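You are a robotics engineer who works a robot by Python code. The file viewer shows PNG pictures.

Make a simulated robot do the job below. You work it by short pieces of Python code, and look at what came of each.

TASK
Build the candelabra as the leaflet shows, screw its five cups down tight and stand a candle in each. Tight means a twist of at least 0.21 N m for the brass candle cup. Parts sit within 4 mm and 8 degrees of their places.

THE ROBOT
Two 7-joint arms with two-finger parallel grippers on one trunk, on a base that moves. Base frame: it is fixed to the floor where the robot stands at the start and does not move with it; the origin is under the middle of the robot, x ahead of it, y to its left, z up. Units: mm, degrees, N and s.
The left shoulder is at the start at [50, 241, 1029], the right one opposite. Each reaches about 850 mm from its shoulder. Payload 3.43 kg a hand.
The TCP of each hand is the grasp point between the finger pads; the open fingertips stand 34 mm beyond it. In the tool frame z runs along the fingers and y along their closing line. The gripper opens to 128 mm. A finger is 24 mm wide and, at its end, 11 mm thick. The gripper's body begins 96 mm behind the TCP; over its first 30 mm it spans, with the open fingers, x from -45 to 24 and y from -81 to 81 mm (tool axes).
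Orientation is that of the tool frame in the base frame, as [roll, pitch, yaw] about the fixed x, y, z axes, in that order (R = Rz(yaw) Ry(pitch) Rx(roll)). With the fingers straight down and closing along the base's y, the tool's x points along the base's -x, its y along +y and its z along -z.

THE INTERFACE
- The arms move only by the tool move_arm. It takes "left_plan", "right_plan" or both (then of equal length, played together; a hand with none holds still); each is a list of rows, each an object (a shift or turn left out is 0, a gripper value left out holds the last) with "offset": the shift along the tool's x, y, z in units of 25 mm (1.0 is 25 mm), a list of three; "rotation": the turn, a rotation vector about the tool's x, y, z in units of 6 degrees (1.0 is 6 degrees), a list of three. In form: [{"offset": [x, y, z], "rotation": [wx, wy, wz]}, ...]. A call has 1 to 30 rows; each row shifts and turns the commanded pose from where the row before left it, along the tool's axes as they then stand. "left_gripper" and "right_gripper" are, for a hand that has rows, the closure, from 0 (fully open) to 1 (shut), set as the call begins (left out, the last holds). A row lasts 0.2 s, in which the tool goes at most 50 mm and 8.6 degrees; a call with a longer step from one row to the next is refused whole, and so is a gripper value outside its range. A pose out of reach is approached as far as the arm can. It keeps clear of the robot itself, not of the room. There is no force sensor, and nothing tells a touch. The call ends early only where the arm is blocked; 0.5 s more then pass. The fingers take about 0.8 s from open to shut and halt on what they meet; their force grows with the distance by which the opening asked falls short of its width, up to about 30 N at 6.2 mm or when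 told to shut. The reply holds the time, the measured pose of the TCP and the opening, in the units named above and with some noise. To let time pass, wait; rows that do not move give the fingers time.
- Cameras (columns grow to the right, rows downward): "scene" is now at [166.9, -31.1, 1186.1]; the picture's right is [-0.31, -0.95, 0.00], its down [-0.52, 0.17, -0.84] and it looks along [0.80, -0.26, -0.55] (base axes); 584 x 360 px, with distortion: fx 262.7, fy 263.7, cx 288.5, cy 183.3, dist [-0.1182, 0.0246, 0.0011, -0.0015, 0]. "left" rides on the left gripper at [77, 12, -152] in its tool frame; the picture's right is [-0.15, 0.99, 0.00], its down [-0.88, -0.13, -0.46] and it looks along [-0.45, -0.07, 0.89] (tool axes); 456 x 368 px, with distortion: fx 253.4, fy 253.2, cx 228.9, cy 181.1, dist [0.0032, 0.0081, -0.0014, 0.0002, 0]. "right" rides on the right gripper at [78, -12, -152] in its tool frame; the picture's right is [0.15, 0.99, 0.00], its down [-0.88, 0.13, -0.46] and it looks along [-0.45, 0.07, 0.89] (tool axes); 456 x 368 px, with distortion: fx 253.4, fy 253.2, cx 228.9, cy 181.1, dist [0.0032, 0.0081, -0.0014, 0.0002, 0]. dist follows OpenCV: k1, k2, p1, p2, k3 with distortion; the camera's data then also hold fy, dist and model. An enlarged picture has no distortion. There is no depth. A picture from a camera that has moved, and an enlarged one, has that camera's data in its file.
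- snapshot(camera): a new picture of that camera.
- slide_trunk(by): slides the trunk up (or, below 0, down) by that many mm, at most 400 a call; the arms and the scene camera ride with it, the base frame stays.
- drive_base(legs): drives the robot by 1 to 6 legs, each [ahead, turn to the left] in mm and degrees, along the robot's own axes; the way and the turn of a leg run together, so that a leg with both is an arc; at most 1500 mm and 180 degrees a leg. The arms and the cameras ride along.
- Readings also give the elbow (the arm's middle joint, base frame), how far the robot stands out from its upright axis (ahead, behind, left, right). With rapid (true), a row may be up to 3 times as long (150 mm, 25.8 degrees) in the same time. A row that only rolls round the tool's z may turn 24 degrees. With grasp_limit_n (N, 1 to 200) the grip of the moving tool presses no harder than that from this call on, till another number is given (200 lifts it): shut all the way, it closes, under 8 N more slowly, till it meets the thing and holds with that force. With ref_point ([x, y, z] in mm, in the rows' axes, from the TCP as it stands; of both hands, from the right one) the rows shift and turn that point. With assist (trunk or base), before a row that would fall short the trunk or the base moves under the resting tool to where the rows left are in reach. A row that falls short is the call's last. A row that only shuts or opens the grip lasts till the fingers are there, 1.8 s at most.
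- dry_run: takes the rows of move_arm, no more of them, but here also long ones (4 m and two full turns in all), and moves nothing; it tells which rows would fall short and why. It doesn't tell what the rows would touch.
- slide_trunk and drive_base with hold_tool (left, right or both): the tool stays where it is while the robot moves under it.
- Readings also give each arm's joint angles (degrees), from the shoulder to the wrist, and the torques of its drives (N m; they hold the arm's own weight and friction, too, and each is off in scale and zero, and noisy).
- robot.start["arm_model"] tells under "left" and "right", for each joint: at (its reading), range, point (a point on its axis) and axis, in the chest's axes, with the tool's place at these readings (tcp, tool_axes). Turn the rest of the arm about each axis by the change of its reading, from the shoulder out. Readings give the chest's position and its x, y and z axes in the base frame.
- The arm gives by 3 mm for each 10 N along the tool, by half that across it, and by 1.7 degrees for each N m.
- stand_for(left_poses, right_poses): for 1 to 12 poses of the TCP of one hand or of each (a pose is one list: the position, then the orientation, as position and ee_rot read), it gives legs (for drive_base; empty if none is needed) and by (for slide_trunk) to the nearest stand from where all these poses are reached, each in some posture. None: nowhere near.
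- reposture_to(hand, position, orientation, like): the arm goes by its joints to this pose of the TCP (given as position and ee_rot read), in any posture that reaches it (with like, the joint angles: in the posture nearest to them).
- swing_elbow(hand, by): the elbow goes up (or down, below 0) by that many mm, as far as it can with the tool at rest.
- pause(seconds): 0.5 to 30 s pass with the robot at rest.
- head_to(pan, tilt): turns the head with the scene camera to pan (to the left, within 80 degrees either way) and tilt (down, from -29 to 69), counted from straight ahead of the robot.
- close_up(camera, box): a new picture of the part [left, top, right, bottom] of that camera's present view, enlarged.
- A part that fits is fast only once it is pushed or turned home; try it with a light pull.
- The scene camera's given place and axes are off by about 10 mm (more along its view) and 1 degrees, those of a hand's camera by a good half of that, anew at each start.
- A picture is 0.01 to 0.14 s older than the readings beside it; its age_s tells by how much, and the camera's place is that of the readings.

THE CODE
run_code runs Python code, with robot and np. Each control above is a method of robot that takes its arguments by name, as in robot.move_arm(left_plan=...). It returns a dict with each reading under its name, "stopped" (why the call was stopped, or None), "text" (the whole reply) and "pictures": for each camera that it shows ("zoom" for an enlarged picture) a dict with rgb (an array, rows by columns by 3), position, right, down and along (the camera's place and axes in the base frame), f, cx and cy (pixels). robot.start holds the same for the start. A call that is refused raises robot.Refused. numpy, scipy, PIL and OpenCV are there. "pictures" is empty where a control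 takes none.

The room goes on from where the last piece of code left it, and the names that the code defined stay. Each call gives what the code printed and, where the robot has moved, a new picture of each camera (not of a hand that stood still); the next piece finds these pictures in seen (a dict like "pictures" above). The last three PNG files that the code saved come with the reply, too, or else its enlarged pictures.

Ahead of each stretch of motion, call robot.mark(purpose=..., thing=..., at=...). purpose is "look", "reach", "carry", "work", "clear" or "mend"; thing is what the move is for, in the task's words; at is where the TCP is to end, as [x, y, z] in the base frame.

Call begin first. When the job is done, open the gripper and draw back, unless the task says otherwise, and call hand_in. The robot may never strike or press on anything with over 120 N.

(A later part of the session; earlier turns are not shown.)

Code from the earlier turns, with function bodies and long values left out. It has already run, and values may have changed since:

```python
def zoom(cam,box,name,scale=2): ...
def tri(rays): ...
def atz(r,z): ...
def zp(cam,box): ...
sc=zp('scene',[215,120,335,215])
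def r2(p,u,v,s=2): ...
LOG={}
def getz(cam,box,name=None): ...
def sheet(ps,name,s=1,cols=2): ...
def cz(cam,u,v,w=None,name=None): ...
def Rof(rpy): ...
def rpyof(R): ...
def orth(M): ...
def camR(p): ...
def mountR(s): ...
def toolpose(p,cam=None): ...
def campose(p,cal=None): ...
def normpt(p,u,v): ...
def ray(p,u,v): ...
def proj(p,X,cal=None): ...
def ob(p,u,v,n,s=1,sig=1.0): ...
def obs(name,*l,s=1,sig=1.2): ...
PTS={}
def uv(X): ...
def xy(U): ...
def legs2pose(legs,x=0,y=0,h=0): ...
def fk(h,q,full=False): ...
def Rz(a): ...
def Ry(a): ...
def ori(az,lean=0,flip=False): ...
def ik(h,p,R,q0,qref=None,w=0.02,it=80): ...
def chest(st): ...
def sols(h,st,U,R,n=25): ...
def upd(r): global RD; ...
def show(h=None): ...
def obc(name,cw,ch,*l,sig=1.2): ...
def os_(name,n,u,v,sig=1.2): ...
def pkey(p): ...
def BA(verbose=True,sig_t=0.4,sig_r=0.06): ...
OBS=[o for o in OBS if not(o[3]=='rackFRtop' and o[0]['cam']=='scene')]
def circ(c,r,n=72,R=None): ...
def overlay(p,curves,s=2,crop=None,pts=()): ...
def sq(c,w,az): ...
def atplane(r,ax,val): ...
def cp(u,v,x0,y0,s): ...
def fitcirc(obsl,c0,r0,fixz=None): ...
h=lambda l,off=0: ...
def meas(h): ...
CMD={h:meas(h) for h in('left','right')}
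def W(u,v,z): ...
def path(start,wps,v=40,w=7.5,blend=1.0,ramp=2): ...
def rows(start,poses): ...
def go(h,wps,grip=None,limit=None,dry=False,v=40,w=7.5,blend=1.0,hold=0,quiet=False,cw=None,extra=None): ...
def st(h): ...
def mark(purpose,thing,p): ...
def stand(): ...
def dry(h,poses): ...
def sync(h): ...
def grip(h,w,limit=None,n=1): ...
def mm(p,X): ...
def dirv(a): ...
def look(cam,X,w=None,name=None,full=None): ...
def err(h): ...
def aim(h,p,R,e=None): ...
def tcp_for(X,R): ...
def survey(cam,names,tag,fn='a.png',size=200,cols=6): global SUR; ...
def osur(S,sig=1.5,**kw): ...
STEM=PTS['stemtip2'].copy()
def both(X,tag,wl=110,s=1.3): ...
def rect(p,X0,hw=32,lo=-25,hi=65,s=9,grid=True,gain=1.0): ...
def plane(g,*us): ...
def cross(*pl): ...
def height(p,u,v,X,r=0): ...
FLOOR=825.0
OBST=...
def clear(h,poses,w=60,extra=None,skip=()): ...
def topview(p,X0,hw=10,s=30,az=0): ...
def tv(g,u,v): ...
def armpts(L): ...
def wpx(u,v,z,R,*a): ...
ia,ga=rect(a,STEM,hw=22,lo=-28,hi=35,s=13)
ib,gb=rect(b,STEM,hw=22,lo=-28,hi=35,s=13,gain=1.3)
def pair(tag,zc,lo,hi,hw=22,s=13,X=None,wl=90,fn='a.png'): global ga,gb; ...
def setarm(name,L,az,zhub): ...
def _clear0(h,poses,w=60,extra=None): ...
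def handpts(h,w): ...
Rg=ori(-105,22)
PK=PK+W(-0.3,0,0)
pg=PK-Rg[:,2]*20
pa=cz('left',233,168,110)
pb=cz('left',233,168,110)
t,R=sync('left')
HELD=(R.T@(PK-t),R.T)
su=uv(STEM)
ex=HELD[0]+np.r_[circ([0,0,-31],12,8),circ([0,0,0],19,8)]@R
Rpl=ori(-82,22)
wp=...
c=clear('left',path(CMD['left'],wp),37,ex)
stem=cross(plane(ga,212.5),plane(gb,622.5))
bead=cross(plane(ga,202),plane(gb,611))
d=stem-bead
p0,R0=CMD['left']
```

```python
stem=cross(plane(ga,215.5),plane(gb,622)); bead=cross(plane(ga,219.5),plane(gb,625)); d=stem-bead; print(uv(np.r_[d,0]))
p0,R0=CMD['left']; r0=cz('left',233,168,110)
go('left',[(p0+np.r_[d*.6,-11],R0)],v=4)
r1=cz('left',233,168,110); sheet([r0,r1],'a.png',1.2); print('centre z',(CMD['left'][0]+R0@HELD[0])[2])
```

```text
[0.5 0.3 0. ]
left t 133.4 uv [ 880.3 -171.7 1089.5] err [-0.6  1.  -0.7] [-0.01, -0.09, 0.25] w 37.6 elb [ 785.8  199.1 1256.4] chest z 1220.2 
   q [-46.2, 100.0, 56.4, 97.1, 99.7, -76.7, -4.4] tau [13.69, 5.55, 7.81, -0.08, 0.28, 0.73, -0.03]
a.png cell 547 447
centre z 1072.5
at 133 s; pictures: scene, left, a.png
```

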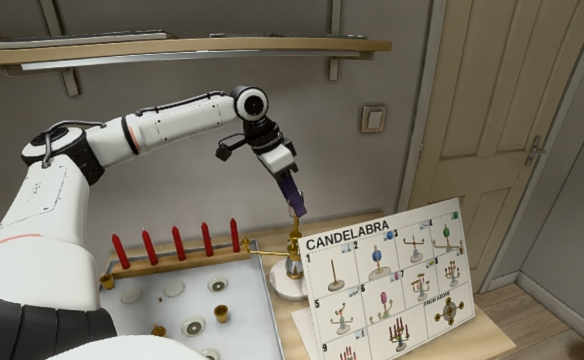

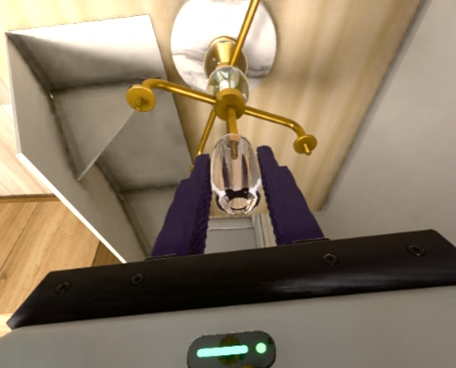

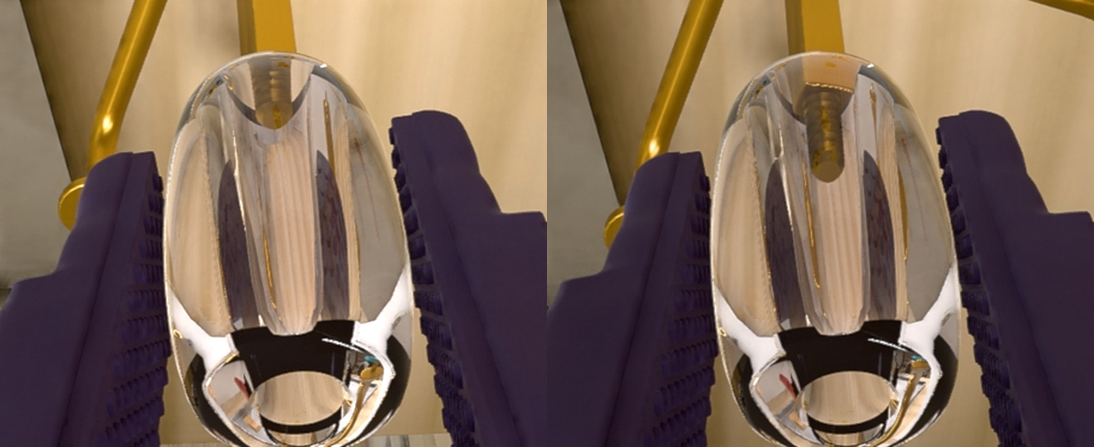

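```python
p0,R0=CMD['left']
go('left',[(p0-[0,0,48],R0),(p0-[0,0,55],R0,3.5)],v=12)
r1=cz('left',233,168,110)
mark('clear','pink bead',p0+W(0,60,0))
grip('left',58)
r2_=cz('left',233,168,110); sheet([r0,r1,r2_],'c.png',1,3)
OBST['pink']=(*su[:2],19,1048)
STUD={'C':np.r_[STEM[:2],1062],'Sn':W(*(su[:2]-82.3*dirv(-20)),1025),'Sf':W(*(su[:2]+82.3*dirv(-20)),1025),'Ll':W(*(su[:2]+129.7*dirv(70)),963),'Lr':W(*(su[:2]-129.7*dirv(70)),963)}
for k,v in STUD.items(): PTS['k'+k]=v
S1=survey('left',['kC','kSn','kSf','kLr'],'l21','a.png',size=250); S2=survey('scene',['kC','kSn','kSf','kLl'],'s21','b.png',size=250)
```

```text
left t 135.5 uv [ 882.2 -171.1 1034.5] err [ 1.3  1.6 -0.7] [-0.01, -0.09, 0.25] w 37.6 elb [ 785.4  203.4 1250.8] chest z 1220.2 
   q [-50.1, 98.2, 51.8, 99.1, 97.1, -68.5, -4.7] tau [12.69, 5.88, 7.69, -0.48, 0.17, 0.68, -0.01]
left t 136.2 uv [ 882.2 -171.2 1035. ] err [ 1.3  1.5 -0.2] [-0.01, -0.09, 0.25] w 57.9 elb [ 785.4  203.4 1250.8] chest z 1220.3 
   q [-50.1, 98.3, 51.8, 99.1, 97.1, -68.5, -4.7] tau [13.23, 5.5, 7.46, -0.27, 0.14, 0.52, -0.07]
c.png cell 456 373
a.png cell 250 250
b.png cell 250 250
at 136 s; pictures: scene, left, c.png, a.png, b.png
```

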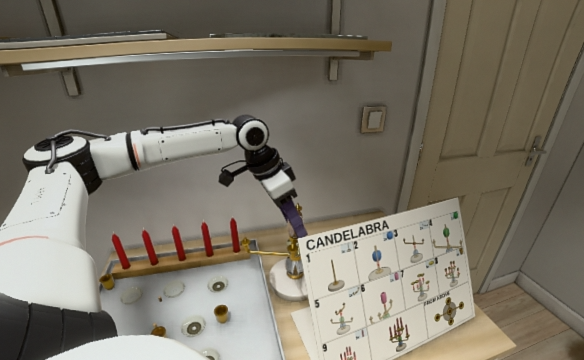

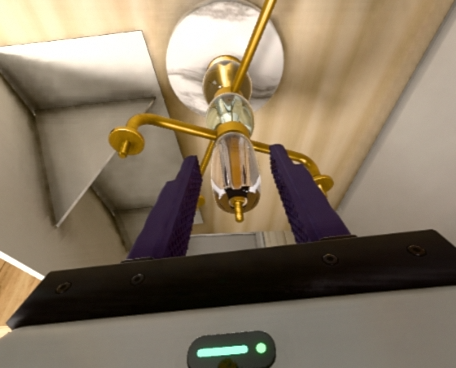

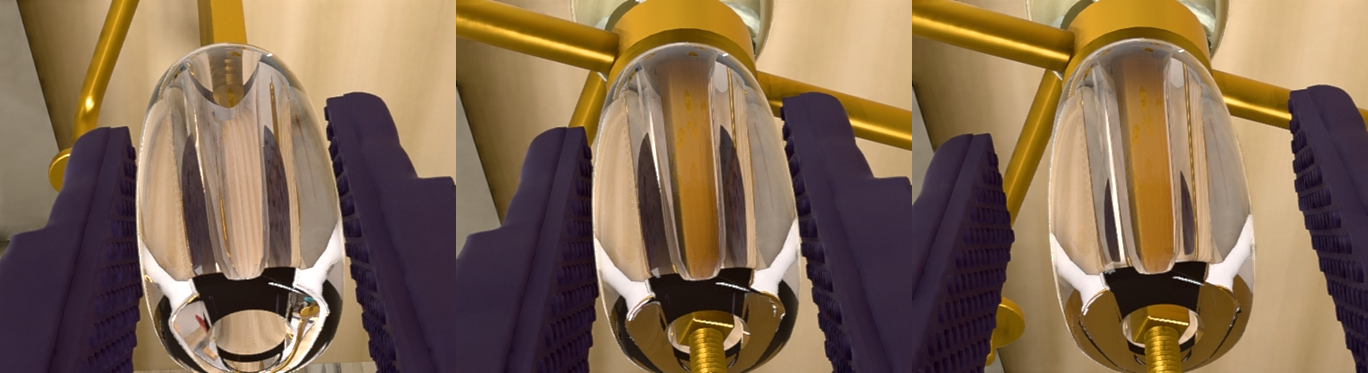

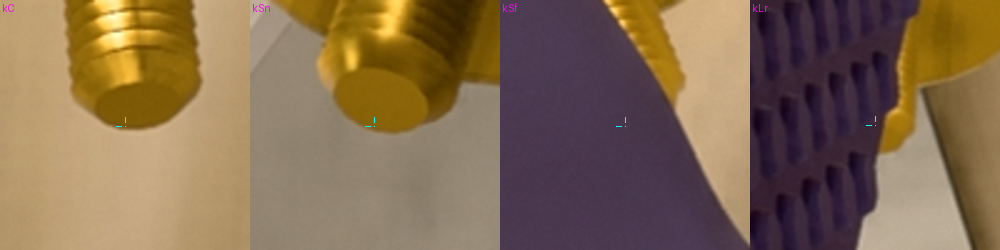

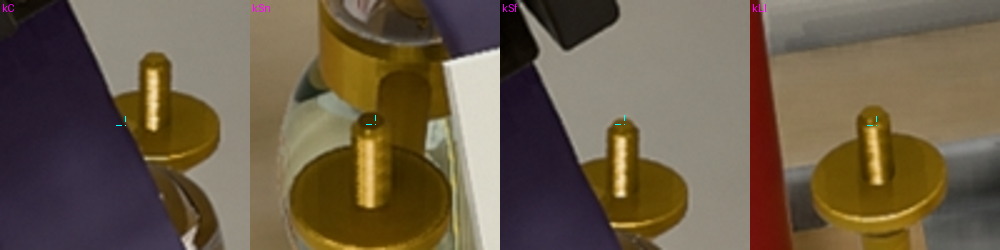

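```python
osur(S1,sig=4,kC=(138,104),kSn=(381,100)); osur(S2,kSn=(371,121),kSf=(622,123),kLl=(872,112))
print('Sn',uv(tri([ray(*o[:3]) for o in OBS if o[3]=='kSn'])[0]))
PTS['panBR']=atz(ray(LOG['s5_hub'],767-584,42),PTS['panF'][2]); PTS['panBL']=atz(ray(LOG['s5_pink'],81,110),PTS['panF'][2])
for n in('panF','panM','panBM','panBR','panBL'): print(n,uv(PTS[n]))
p=LOG['l6_blue']; X=PTS['panF']; i1,g1=rect(p,np.r_[X[:2],FLOOR],hw=34,lo=-18,hi=30,s=12)
p=LOG['l10_b']; 
X=PTS['panBR']; p2=sc; i2,g2=rect(p2,np.r_[X[:2],FLOOR],hw=34,lo=-18,hi=30,s=12)
X=PTS['panF']; i3,g3=rect(sc,np.r_[X[:2],FLOOR],hw=34,lo=-22,hi=30,s=12)
sheet([i1,i3],'a.png')
```

```text
Sn [ 806.4 -152.  1024.9]
panF [704.9  59.2 827.5]
panM [796.1  89.  827.9]
panBM [922.2 145.1 827.1]
panBR [912.1  28.9 827.5]
panBL [922.4 257.7 827.5]
a.png cell 816 624
at 136 s; pictures: a.png
```

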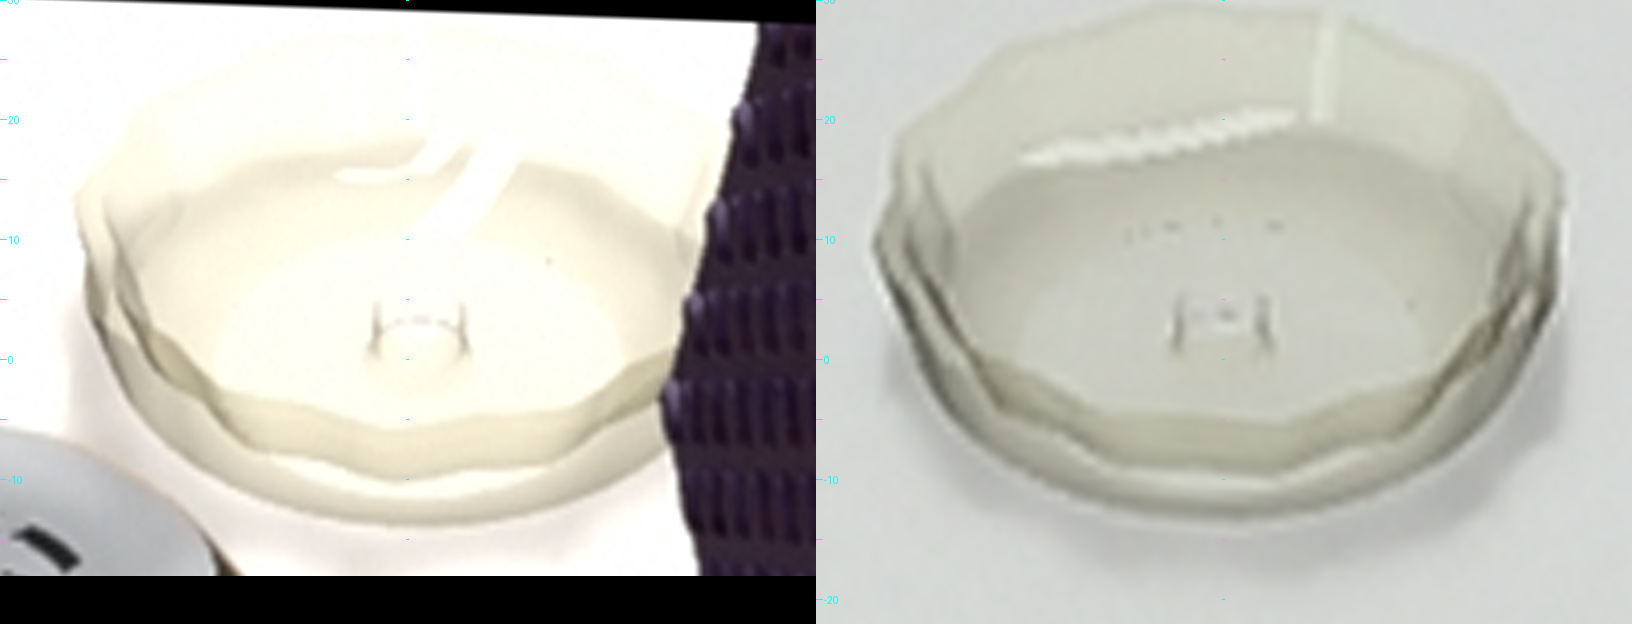

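```python
def safe(h,wp,w,extra=None,skip=(),need=5,**kw):
    ps=path(CMD[h],wp,**kw); c=clear(h,ps,w,extra,skip); t=dry(h,ps if len(ps)<=30 else ps[1::2][:-1]+[ps[-1]])
    bad={k:v for k,v in c.items() if v[0]<need and k!='floor'}
    print(len(ps),'rows',dict(list(c.items())[:5]),t[:200])
    assert not bad and t=='every row is in reach',bad
PANAZ=-20
def panpose(n,az=PANAZ): return np.r_[PTS[n][:2],FLOOR+3+34],ori(az)
OBST['cupM']=(775,157.5,17,862)
pg,Rg=panpose('panBR'); p0,R0=CMD['left']
wp=[(p0-R0[:,2]*52+[0,0,8],R0,22),(W(895,0,1040),ori(-40,7)),(pg+[0,0,45],Rg),(pg,Rg,11)]
safe('left',wp,72,v=36)
```

```text
19 rows {'floor': (3, 18.0), 'Lend1': (8, 16.5), 'pink': (16, 0.0), 'Send1': (19, 0.0), 'S3': (21, 0.0)} every row is in reach
at 136 s; pictures: scene
```

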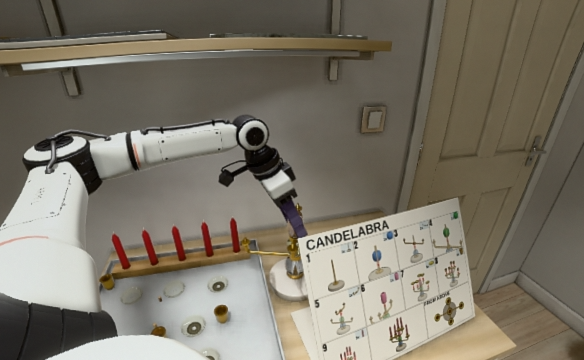

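```python
mark('reach','drip pan',pg)
go('left',wp,grip=72,v=36)
def panview(tag,X):
    p=look('left',X,120,tag); i,g=topview(p,X,hw=42,s=7,az=PANAZ); return p,i,g
X=np.r_[PTS['panBR'][:2],FLOOR+3.3]; pa,ia,g1=panview('p1a',X)
pb=look('scene',X+[0,0,10],None,'p1s'); ib,gb=rect(pb,X,hw=55,lo=-40,hi=60,s=6); sheet([ia,ib],'a.png')
```

```text
left t 140.3 uv [913.9  27.2 861. ] err [ 1.9 -1.6 -1. ] [-0.14, -0.02, 0.01] w 71.7 elb [ 747.3  269.7 1168.3] chest z 1220.2 
   q [-41.6, 78.8, 28.1, 93.4, 80.5, -76.5, 40.1] tau [7.03, 7.15, 6.99, 1.44, -0.01, 0.09, -0.01]
a.png cell 660 600
at 140 s; pictures: scene, left, a.png
```

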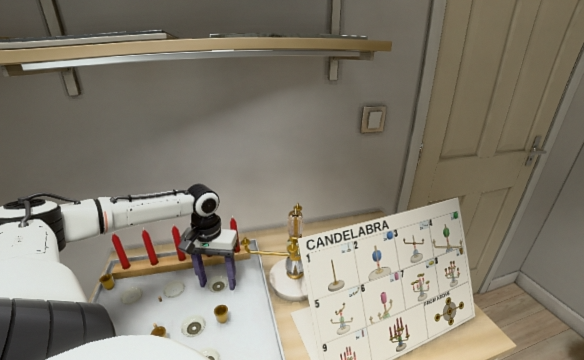

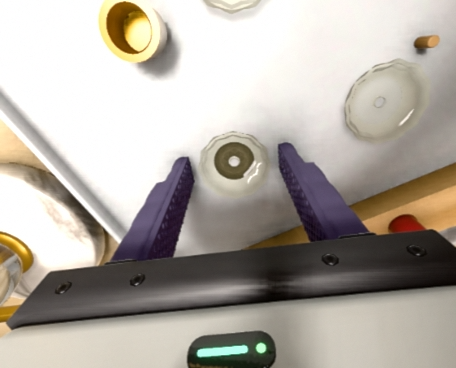

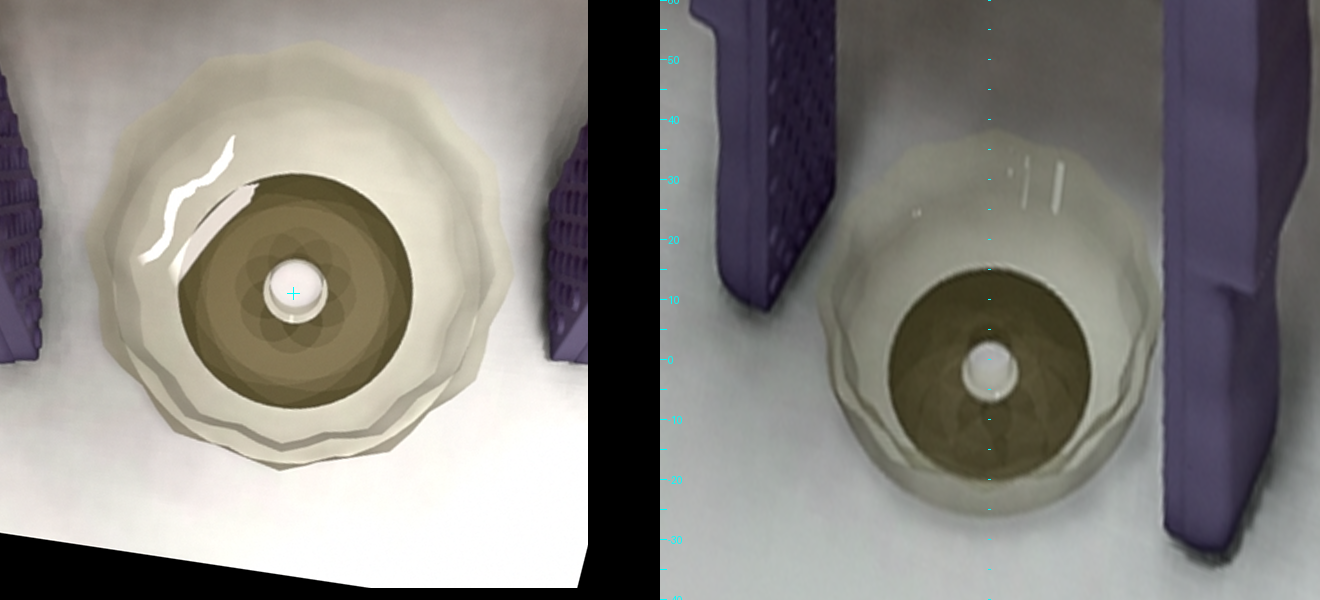

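```python
grip('left',0,limit=8)
pb,ib,g2=panview('p1b',X); sheet([ia,ib],'a.png')
```

```text
left t 142.0 uv [913.   28.1 861.3] err [ 0.9 -0.7 -0.7] [-0.14, -0.02, 0.01] w 55.9 elb [ 750.5  272.7 1171.6] chest z 1220.2 
   q [-41.7, 78.6, 28.3, 93.5, 80.4, -76.7, 40.0] tau [8.32, 7.64, 6.25, 1.2, 0.26, 0.21, -0.01]
a.png cell 588 588
at 142 s; pictures: scene, left, a.png
```

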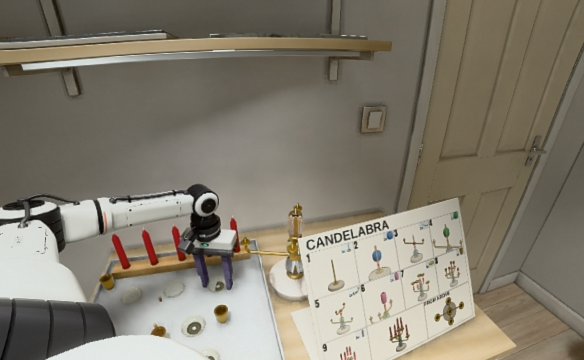

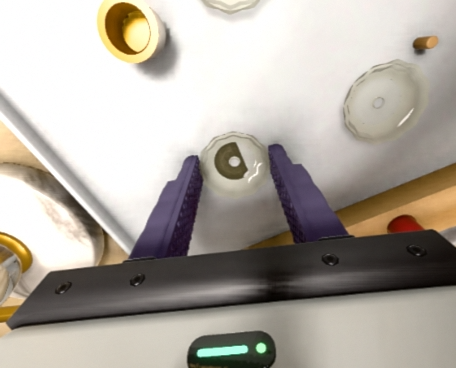

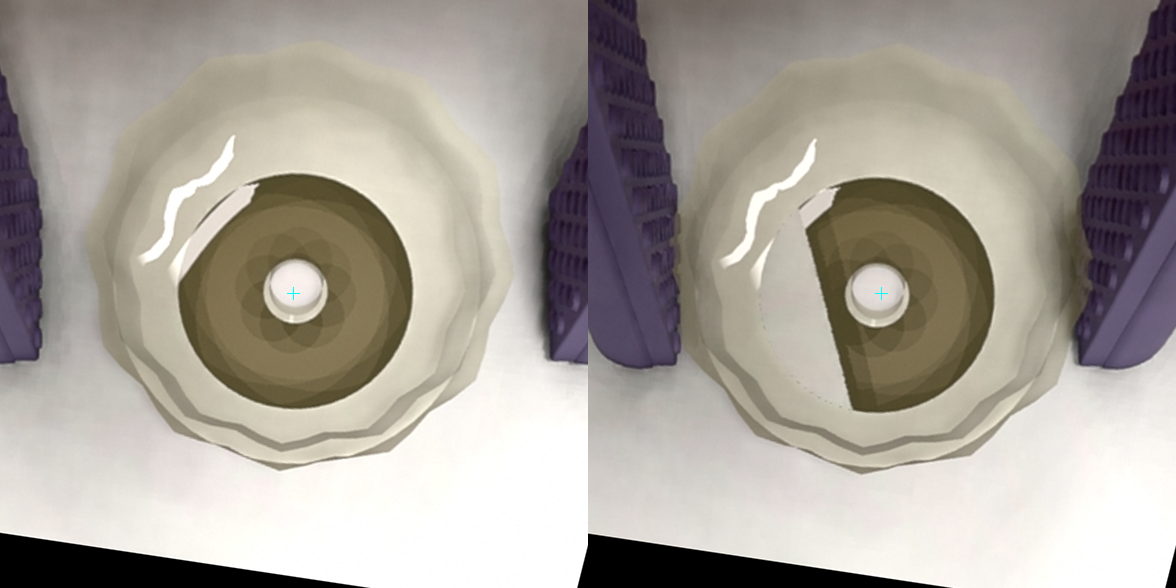

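```python
def setpan(p,g,u,v):
    global HELD,EX
    Xp=tv(g,u,v); o=campose(p)[0]; Xb=o+(Xp-o)*(FLOOR-o[2])/(Xp[2]-o[2]); tc,Rc=toolpose(p); HELD=(Rc.T@(Xb-tc),Rc.T); print('pan bottom in tool',HELD[0])
    EX=HELD[0]+np.r_[circ([0,0,0],17,12),circ([0,0,5],28,16),circ([0,0,12],29,16)]@Rc
setpan(pb,g2,877,295)
Rpl=ori(PANAZ); s=uv(STUD['Lr']); p0,R0=CMD['left']
wp=[(p0+W(-8,8,120),R0,30),wpx(935,-110,1050,Rpl),wpx(935,-225,1052,Rpl),wpx(s[0]+12,s[1]-2,1010,Rpl),wpx(s[0],s[1],980,Rpl,16),wpx(s[0],s[1],967,Rpl,6)]
safe('left',wp,56,EX,skip=('Lend0',),v=36)
mark('carry','drip pan',wpx(s[0],s[1],951,Rpl)[0])
go('left',wp,v=36)
def hover(tag,k,sc_=True,hw=14,s=20):
    global gt,gb
    X=STUD[k]; p=look('left',X,76,tag+'_l'); i,gt=topview(p,X,hw=hw,s=s,az=PANAZ); gt['p']=p; L=[i]
    if sc_:
        q=look('scene',X,None,tag+'_s'); j,gb=rect(q,X,hw=35,lo=-30,hi=32,s=9,gain=1.2); L.append(j)
    sheet(L,'a.png'); t,R=toolpose(p); print('held by camera pose',uv(t+R@HELD[0]),'stud',uv(X))
hover('p1h','Lr')
```

```text
pan bottom in tool [ 0.6 -0.1 36.9]
22 rows {'floor': (8, 0.0), 'Lend1': (9, 0.0), 'pink': (10, 11.5), 'stem': (18, 11.5), 'leaflet': (21, 21.0)} every row is in reach
left t 146.9 uv [ 839.  -302.  1003.2] err [-0.2  1.  -0.7] [-0.14, -0.02, 0.01] w 55.9 elb [ 757.4  -21.  1309.3] chest z 1219.8 
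   q [-66.4, 143.2, 46.4, 63.5, 120.5, -74.4, 57.2] tau [22.57, 1.69, 4.78, -2.52, 0.15, 0.08, -0.05]
a.png cell 630 560
held by camera pose [ 838.8 -303.2  966.5] stud [ 838.6 -302.9  963. ]
at 147 s; pictures: scene, left, a.png
```

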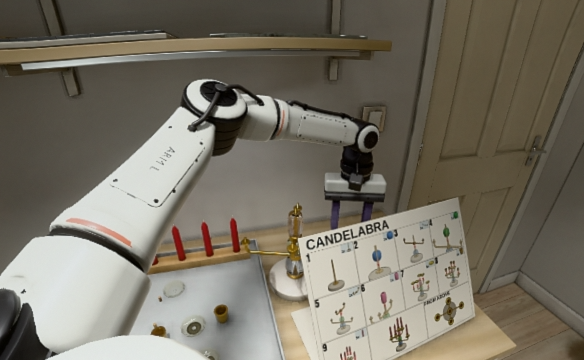

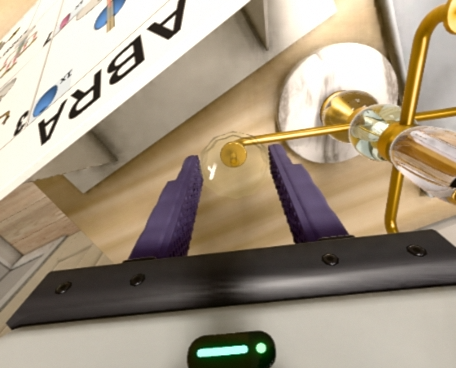

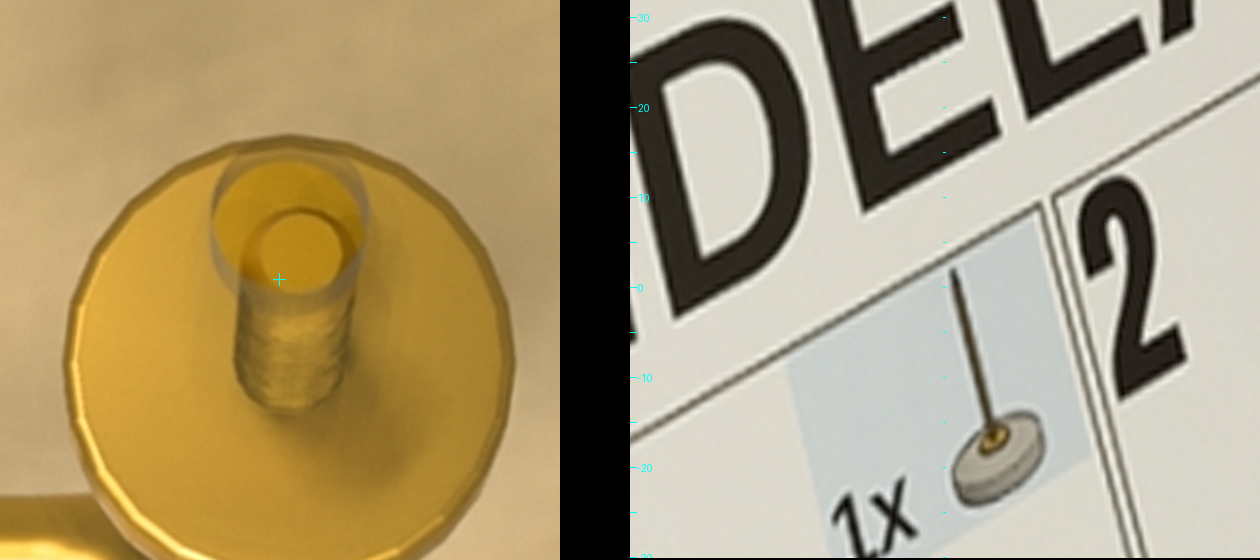

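```python
def pancorr(k,tip,hole_bottom):
    p=gt['p']; o=campose(p)[0]; t,R=toolpose(p); zb=(t+R@HELD[0])[2]
    Xt=tv(gt,*tip); Xp=tv(gt,*hole_bottom); Xb=o+(Xp-o)*(zb-o[2])/(Xp[2]-o[2]); d=Xt-Xb; print('tip',uv(Xt),'corr',uv(d)); return d,Xt
d,Xt=pancorr('Lr',(301,253),(289,238.5)); STUD['Lr']=Xt
p0,R0=CMD['left']
print(dry('left',[(p0+np.r_[d[:2],d[2]-12],R0)]))
go('left',[(p0+np.r_[d[:2],-2],R0),(p0+np.r_[d[:2],d[2]-5],R0)],v=2.5)
hover('p1i','Lr',False)
```

```text
tip [ 839.5 -304.3  963. ] corr [ 0.4 -1.  -3.5]
every row is in reach
left t 148.5 uv [ 841.8 -303.2  994. ] err [ 2.2  0.8 -1.4] [-0.14, -0.02, 0.01] w 55.9 elb [ 756.1  -26.1 1305. ] chest z 1216.7 
   q [-66.2, 144.4, 43.5, 62.6, 123.0, -72.9, 55.9] tau [23.41, 1.44, 4.6, -2.25, 0.05, 0.11, 0.0]
a.png cell 560 560
held by camera pose [ 841.  -303.1  957.4] stud [ 839.5 -304.3  963. ]
at 148 s; pictures: scene, left, a.png
```

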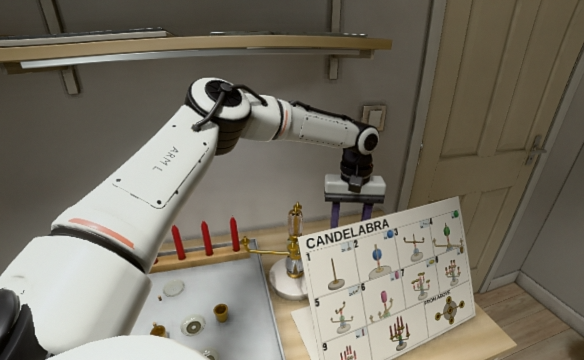

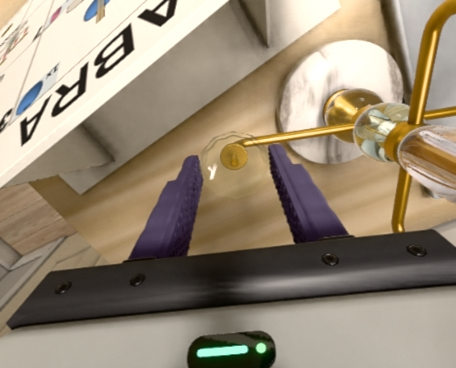

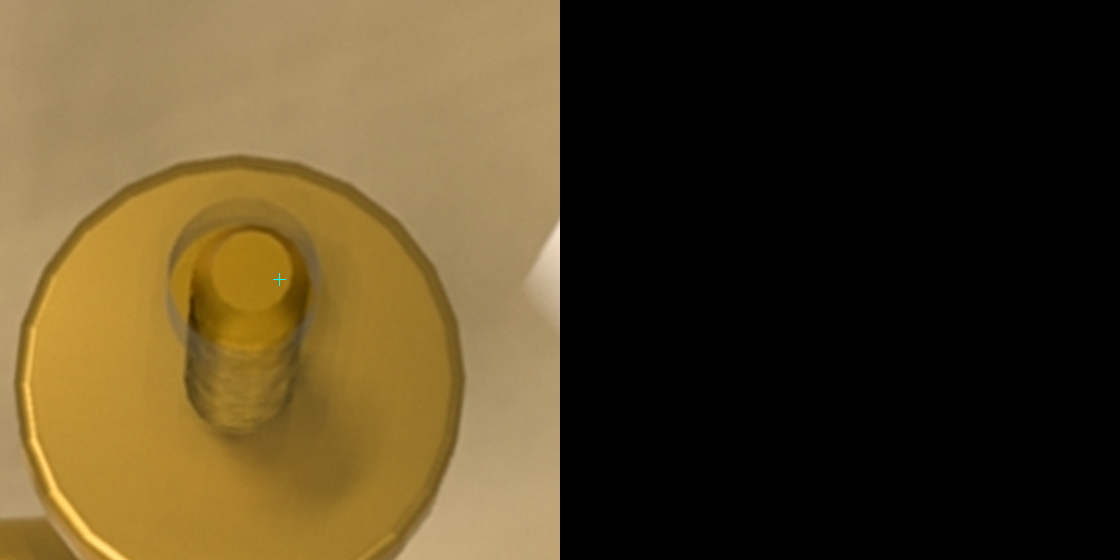

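```python
p0,R0=CMD['left']; f=W(*dirv(PANAZ),0)
go('left',[(p0-f*0.7-[0,0,7],R0)],v=3)
n1=look('left',STUD['Lr'],120)
mark('clear','drip pan',p0+[0,0,80])
grip('left',69)
n2=look('left',STUD['Lr'],120,'p1done'); sheet([n1,n2],'a.png',1.3)
```

```text
left t 150.0 uv [ 841.7 -302.7  987.2] err [ 2.7  1.  -1.2] [-0.14, -0.02, 0.01] w 55.9 elb [ 755.   -28.7 1308.9] chest z 1219.2 
   q [-66.5, 144.7, 42.0, 63.0, 123.9, -71.1, 55.8] tau [23.36, 1.21, 4.47, -2.21, 0.03, 0.14, -0.05]
left t 150.7 uv [ 841.7 -302.7  987.2] err [ 2.7  1.  -1.2] [-0.14, -0.02, 0.01] w 69.0 elb [ 755.   -28.7 1308.9] chest z 1219.2 
   q [-66.5, 144.7, 42.0, 63.0, 123.9, -71.1, 55.8] tau [22.4, 1.46, 4.58, -2.77, 0.1, 0.11, -0.05]
a.png cell 592 484
at 151 s; pictures: scene, left, a.png
```

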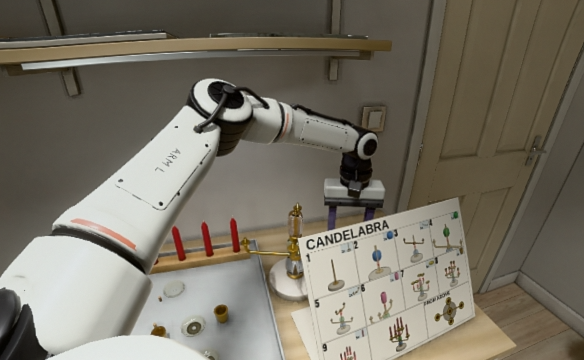

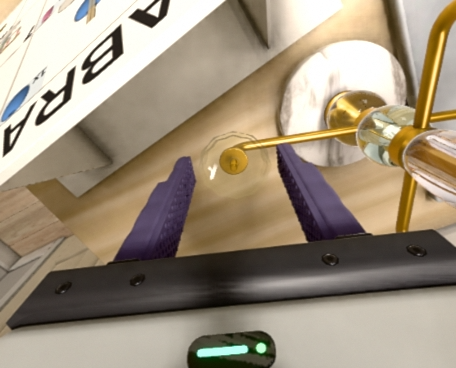

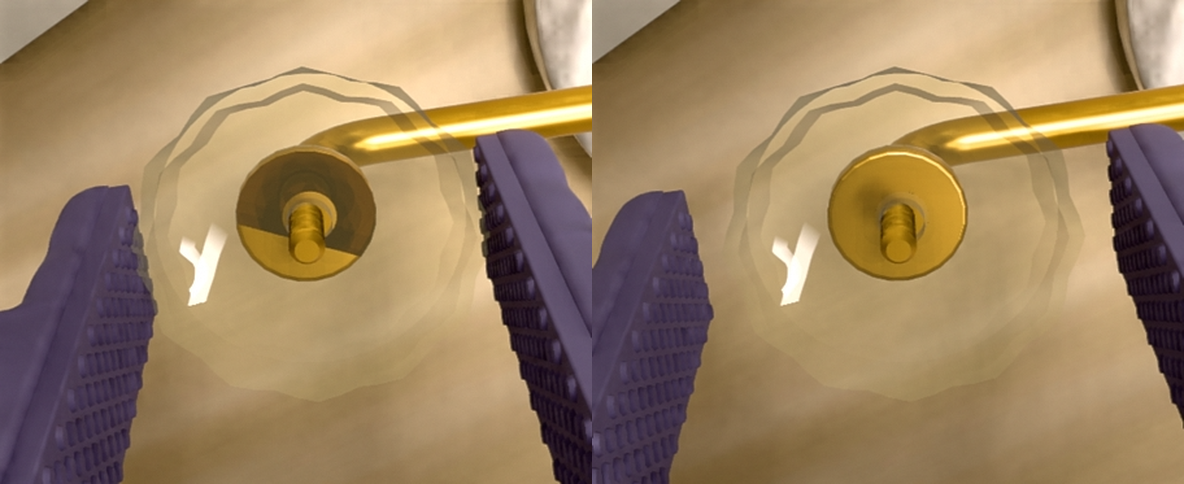

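```python
def addpan(k): s=uv(STUD[k]); OBST['pan'+k]=(s[0],s[1],29.5,s[2]-1,s[2]-14)
addpan('Lr')
def tipw(u,v,z,R=None,*a): return (W(u,v,z+34),ori(PANAZ) if R is None else R,*a)
def pickpan(n,via,tag,az=PANAZ):
    global X,pb,g2
    pg,Rg=panpose(n,az)
    wp=via+[(pg+[0,0,40],Rg),(pg,Rg,10)]
    safe('left',wp,72,v=38,need=3)
    mark('reach','drip pan',pg)
    go('left',wp,grip=72,v=38)
    X=np.r_[PTS[n][:2],FLOOR+3.3]; pa,ia,g1=panview(tag+'a',X)
    grip('left',0,limit=8)
    pb,ib,g2=panview(tag+'b',X); sheet([ia,ib],'a.png')
p0,R0=CMD['left']
via=[(p0+[0,0,45],R0,20),tipw(905,-275,1048),tipw(940,-190,1050),tipw(935,-20,1020),tipw(922,130,940)]
pickpan('panBM',via,'p2')
```

```text
24 rows {'floor': (3, 23.0), 'panLr': (6, 0.0), 'pink': (10, 8.5), 'leaflet': (15, 0.0), 'stem': (22, 8.5)} every row is in reach
left t 155.8 uv [922.7 147.2 862.9] err [0.4 2.1 0.9] [-0.14, -0.02, 0.01] w 71.8 elb [ 676.3  324.8 1092.1] chest z 1218.8 
   q [-43.0, 56.2, 49.8, 92.8, 66.1, -92.4, 19.4] tau [2.71, 7.85, 6.33, 2.65, 0.03, 0.15, -0.01]
left t 157.6 uv [922.8 147.1 863. ] err [0.6 2.  1. ] [-0.14, -0.02, 0.01] w 56.0 elb [ 676.3  324.8 1092.1] chest z 1218.8 
   q [-43.0, 56.2, 49.8, 92.8, 66.1, -92.4, 19.4] tau [2.66, 7.3, 6.18, 2.67, 0.11, 0.16, -0.04]
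a.png cell 588 588
at 158 s; pictures: scene, left, a.png
```

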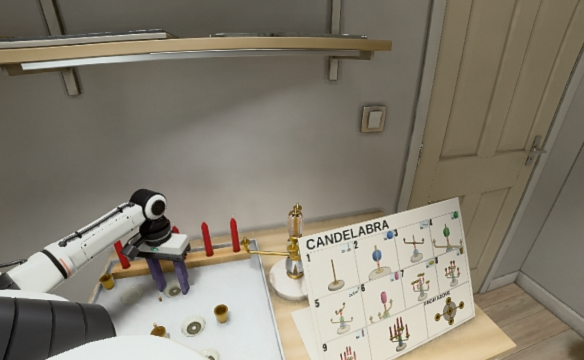

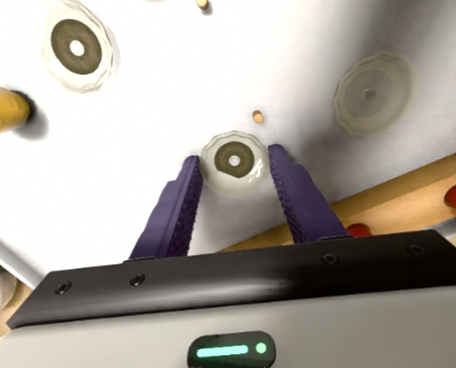

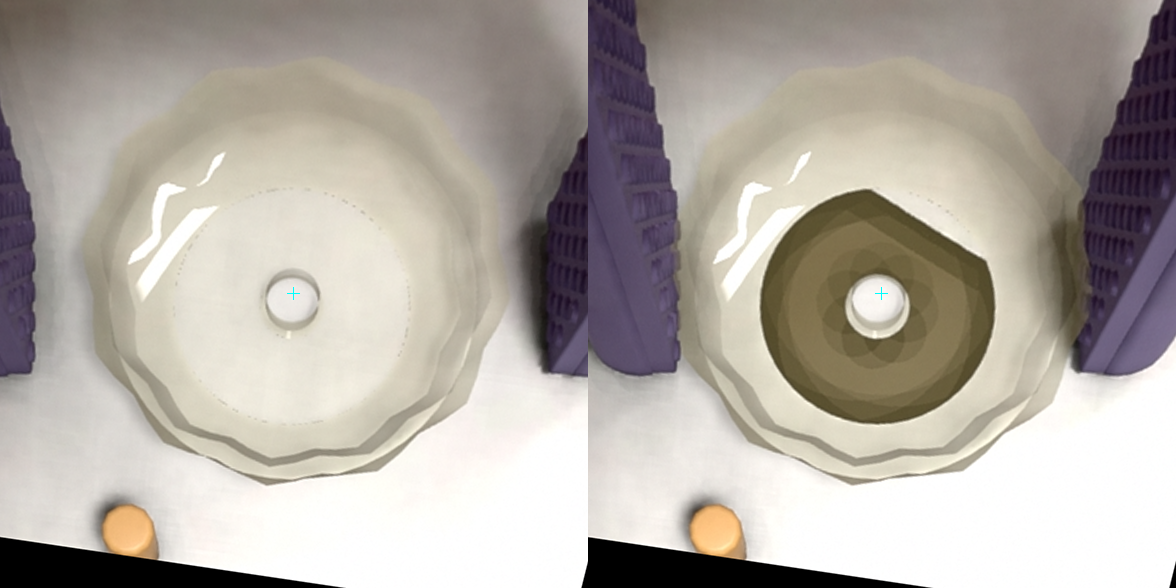

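```python
setpan(pb,g2,878,306)
def carrypan(k,via,tag,skip=(),hz=4,sc_=True):
    s=uv(STUD[k]); wp=via+[wpx(s[0],s[1],s[2]+hz+12,Rpl,18),wpx(s[0],s[1],s[2]+hz,Rpl,5)]
    safe('left',wp,56,EX,skip=skip,v=36)
    mark('carry','drip pan',wpx(s[0],s[1],s[2]-13,Rpl)[0])
    go('left',wp,v=36); hover(tag,k,sc_)
p0,R0=CMD['left']
carrypan('Sf',[(p0+[0,0,80],R0,30),wpx(945,-60,1040,Rpl),wpx(958,-180,1046,Rpl)],'p2h',skip=('Send0',))
```

```text
pan bottom in tool [ 0.7 -0.2 38.1]
19 rows {'floor': (6, 0.0), 'peg2': (14, 0.0), 'pink': (28, 12.5), 'shelf': (34, 12.5)} every row is in reach
left t 161.8 uv [ 961.2 -207.7 1066.3] err [ 0.1  1.5 -0.8] [-0.14, -0.02, 0.01] w 56.0 elb [ 773.5   29.8 1309.3] chest z 1216.9 
   q [-62.5, 133.7, 47.0, 47.6, 118.6, -86.9, 35.4] tau [20.2, 3.16, 4.14, -2.15, 0.09, 0.22, -0.03]
a.png cell 630 560
held by camera pose [ 961.2 -208.9 1029.8] stud [ 960.3 -209.1 1025. ]
at 162 s; pictures: scene, left, a.png
```

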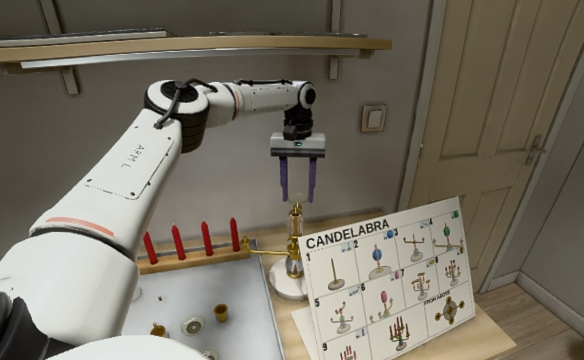

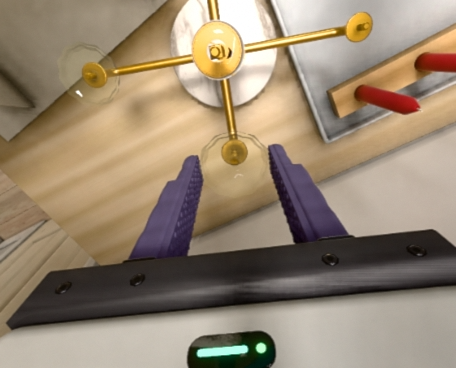

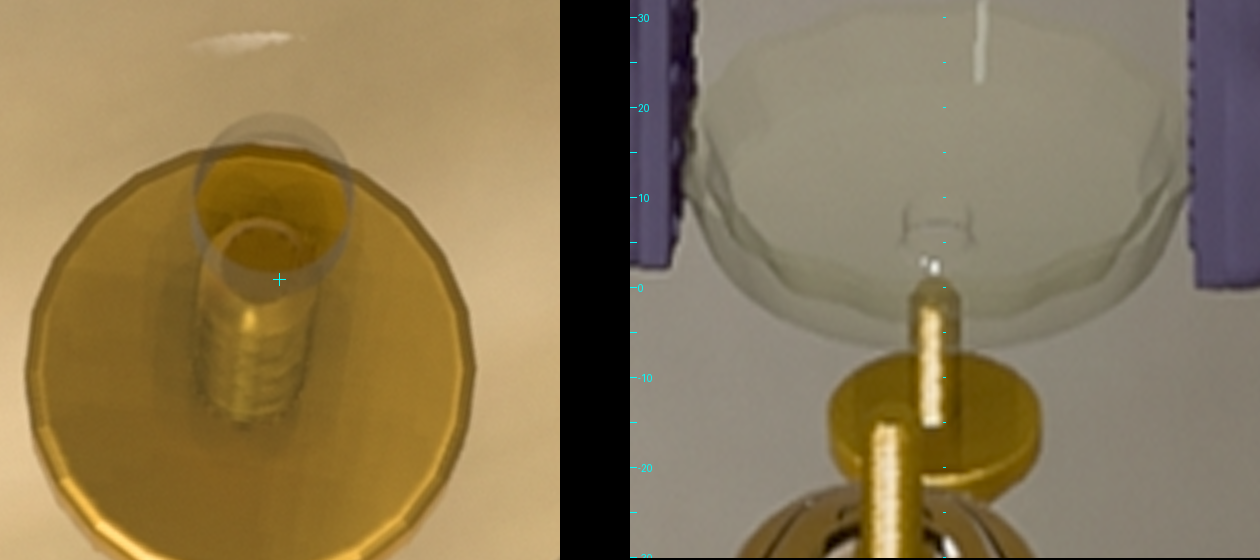

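```python
f=W(*dirv(PANAZ),0); l=W(*dirv(PANAZ+90),0)
def seatpan(k,fw,lf,dz,L=12.7):
    p0,R0=CMD['left']; d=f*fw+l*lf
    go('left',[(p0+d-[0,0,2.5],R0),(p0+d-[0,0,dz+L-0.2],R0)],v=3.5)
    return look('left',STUD[k],120)
STUD['Sf']=tv(gt,258,265); ref=gt['p']
n1=seatpan('Sf',-0.5,0.3,5.2); q=look('scene',STUD['Sf'],None); j,gb=rect(q,STUD['Sf'],hw=35,lo=-30,hi=20,s=7,gain=1.2); sheet([n1,j],'a.png',1.2)
```

```text
left t 163.6 uv [ 961.4 -207.5 1048.8] err [ 0.7  1.3 -0.6] [-0.14, -0.02, 0.01] w 56.0 elb [ 777.6   32.1 1301.6] chest z 1216.9 
   q [-63.8, 132.9, 46.8, 49.0, 118.4, -84.8, 35.8] tau [20.5, 3.05, 4.15, -1.84, 0.06, 0.16, -0.03]
a.png cell 588 447
at 164 s; pictures: scene, left, a.png
```

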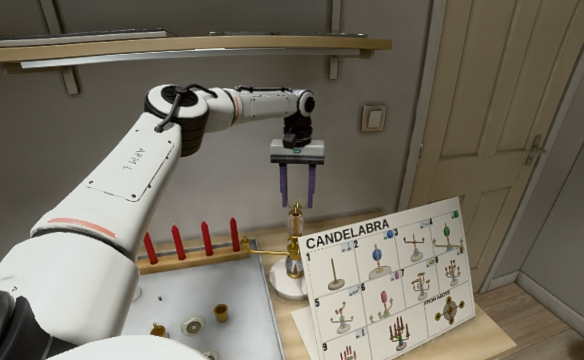

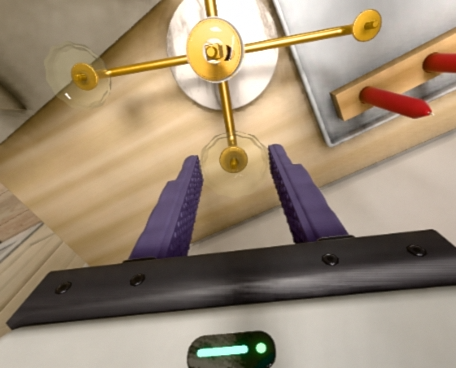

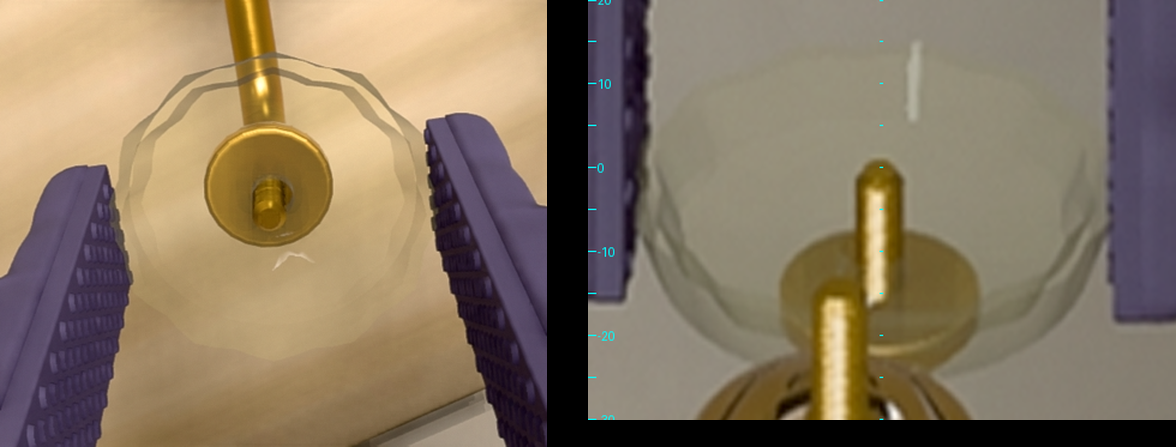

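```python
def release(thing,down,w,up=60):
    p0,R0=CMD['left']
    if down: go('left',[(p0-[0,0,down],R0)],v=3,blend=0,quiet=True)
    mark('clear',thing,p0+[0,0,up]); grip('left',w)
release('drip pan',1.3,69); addpan('Sf')
n2=look('left',STUD['Sf'],120,'p2done'); sheet([n2],'b.png',1,1)
p0,R0=CMD['left']
via=[(p0+[0,0,32],R0,18),tipw(950,-80,1045),tipw(925,235,960)]
pickpan('panBL',via,'p3')
```

```text
left t 164.9 uv [ 960.1 -208.7 1048. ] err [-0.7  0.  -0.1] [-0.14, -0.02, 0.01] w 68.8 elb [ 777.7   28.4 1302.2] chest z 1216.9 
   q [-64.0, 132.8, 46.8, 49.1, 118.4, -84.6, 35.9] tau [21.01, 3.48, 4.15, -2.3, 0.11, 0.1, -0.04]
b.png cell 456 373
23 rows {'floor': (3, 22.0), 'panSf': (6, 0.0), 'Send0': (16, 2.5), 'cupBL': (22, 22.0), 'pink': (26, 4.0)} every row is in reach
left t 169.8 uv [922.3 259.2 860.7] err [-0.1  1.5 -1.3] [-0.14, -0.02, 0.01] w 71.8 elb [ 636.1  345.5 1077.7] chest z 1217.4 
   q [-46.8, 47.1, 64.6, 85.8, 61.5, -95.9, -0.2] tau [-0.85, 6.74, 5.65, 3.02, 0.07, 0.19, -0.05]
left t 171.4 uv [922.7 259.6 860.3] err [ 0.3  1.9 -1.7] [-0.14, -0.02, 0.01] w 56.5 elb [ 636.1  345.5 1077.7] chest z 1217.4 
   q [-46.8, 47.0, 64.5, 85.9, 61.5, -95.9, 0.0] tau [-1.05, 7.3, 5.82, 3.04, 0.07, 0.1, -0.03]
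a.png cell 588 588
at 171 s; pictures: scene, left, b.png, a.png
```

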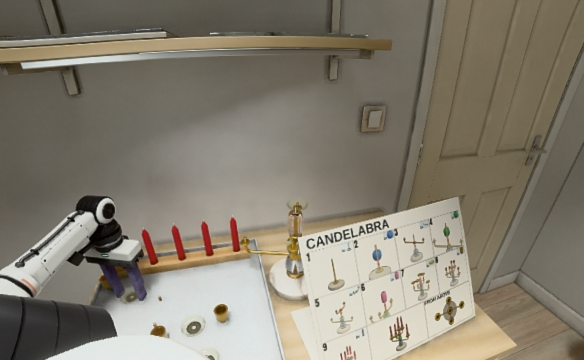

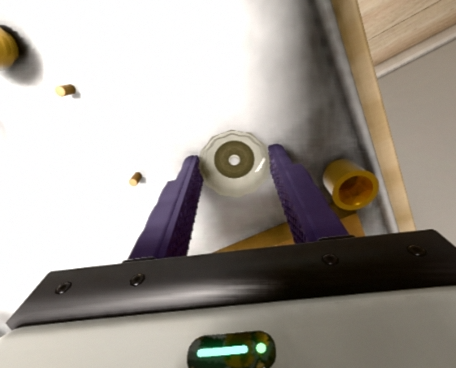

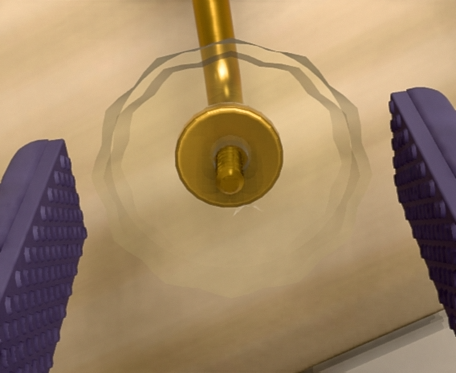

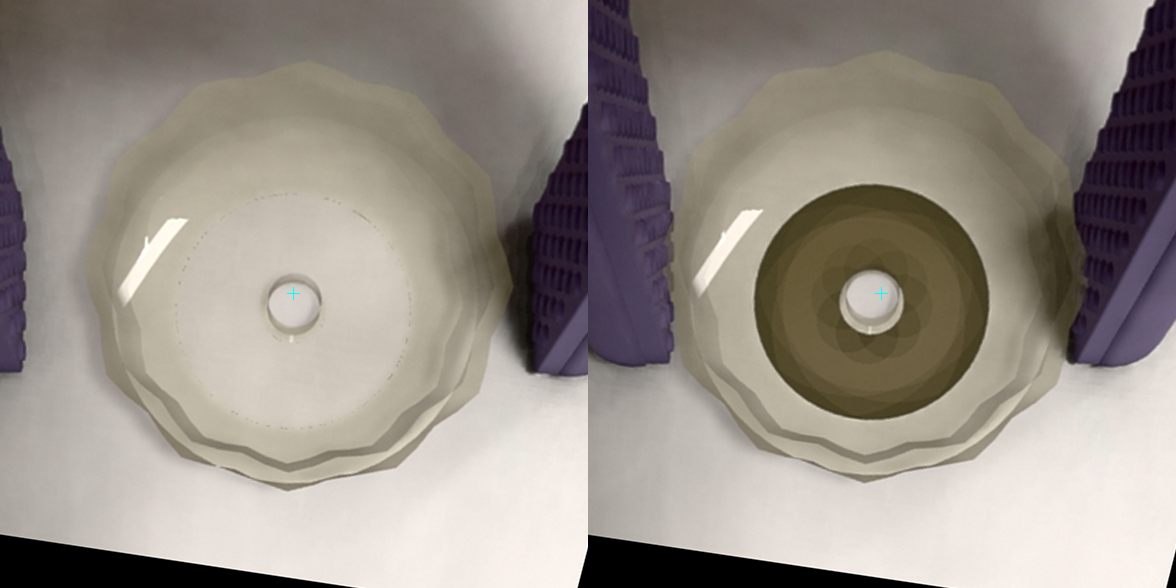

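```python
setpan(pb,g2,872,302)
p0,R0=CMD['left']
carrypan('Ll',[(p0+[0,0,60],R0,28),wpx(925,60,982,Rpl),wpx(927,-30,984,Rpl)],'p3h',skip=('Lend1',))
```

```text
pan bottom in tool [ 1.6 -0.2 37.5]
17 rows {'floor': (6, 0.0), 'cupBL': (31, 0.0)} every row is in reach
left t 175.1 uv [ 931.4  -57.3 1004.1] err [ 2.4  2.2 -0.4] [-0.14, -0.02, 0.01] w 56.5 elb [ 784.   203.4 1250.4] chest z 1217.4 
   q [-45.7, 98.8, 43.3, 86.6, 96.3, -87.5, 44.7] tau [12.12, 6.82, 6.9, 0.01, 0.05, 0.12, 0.01]
a.png cell 630 560
held by camera pose [929.4 -57.3 967.4] stud [927.4 -59.1 963. ]
at 175 s; pictures: scene, left, a.png
```

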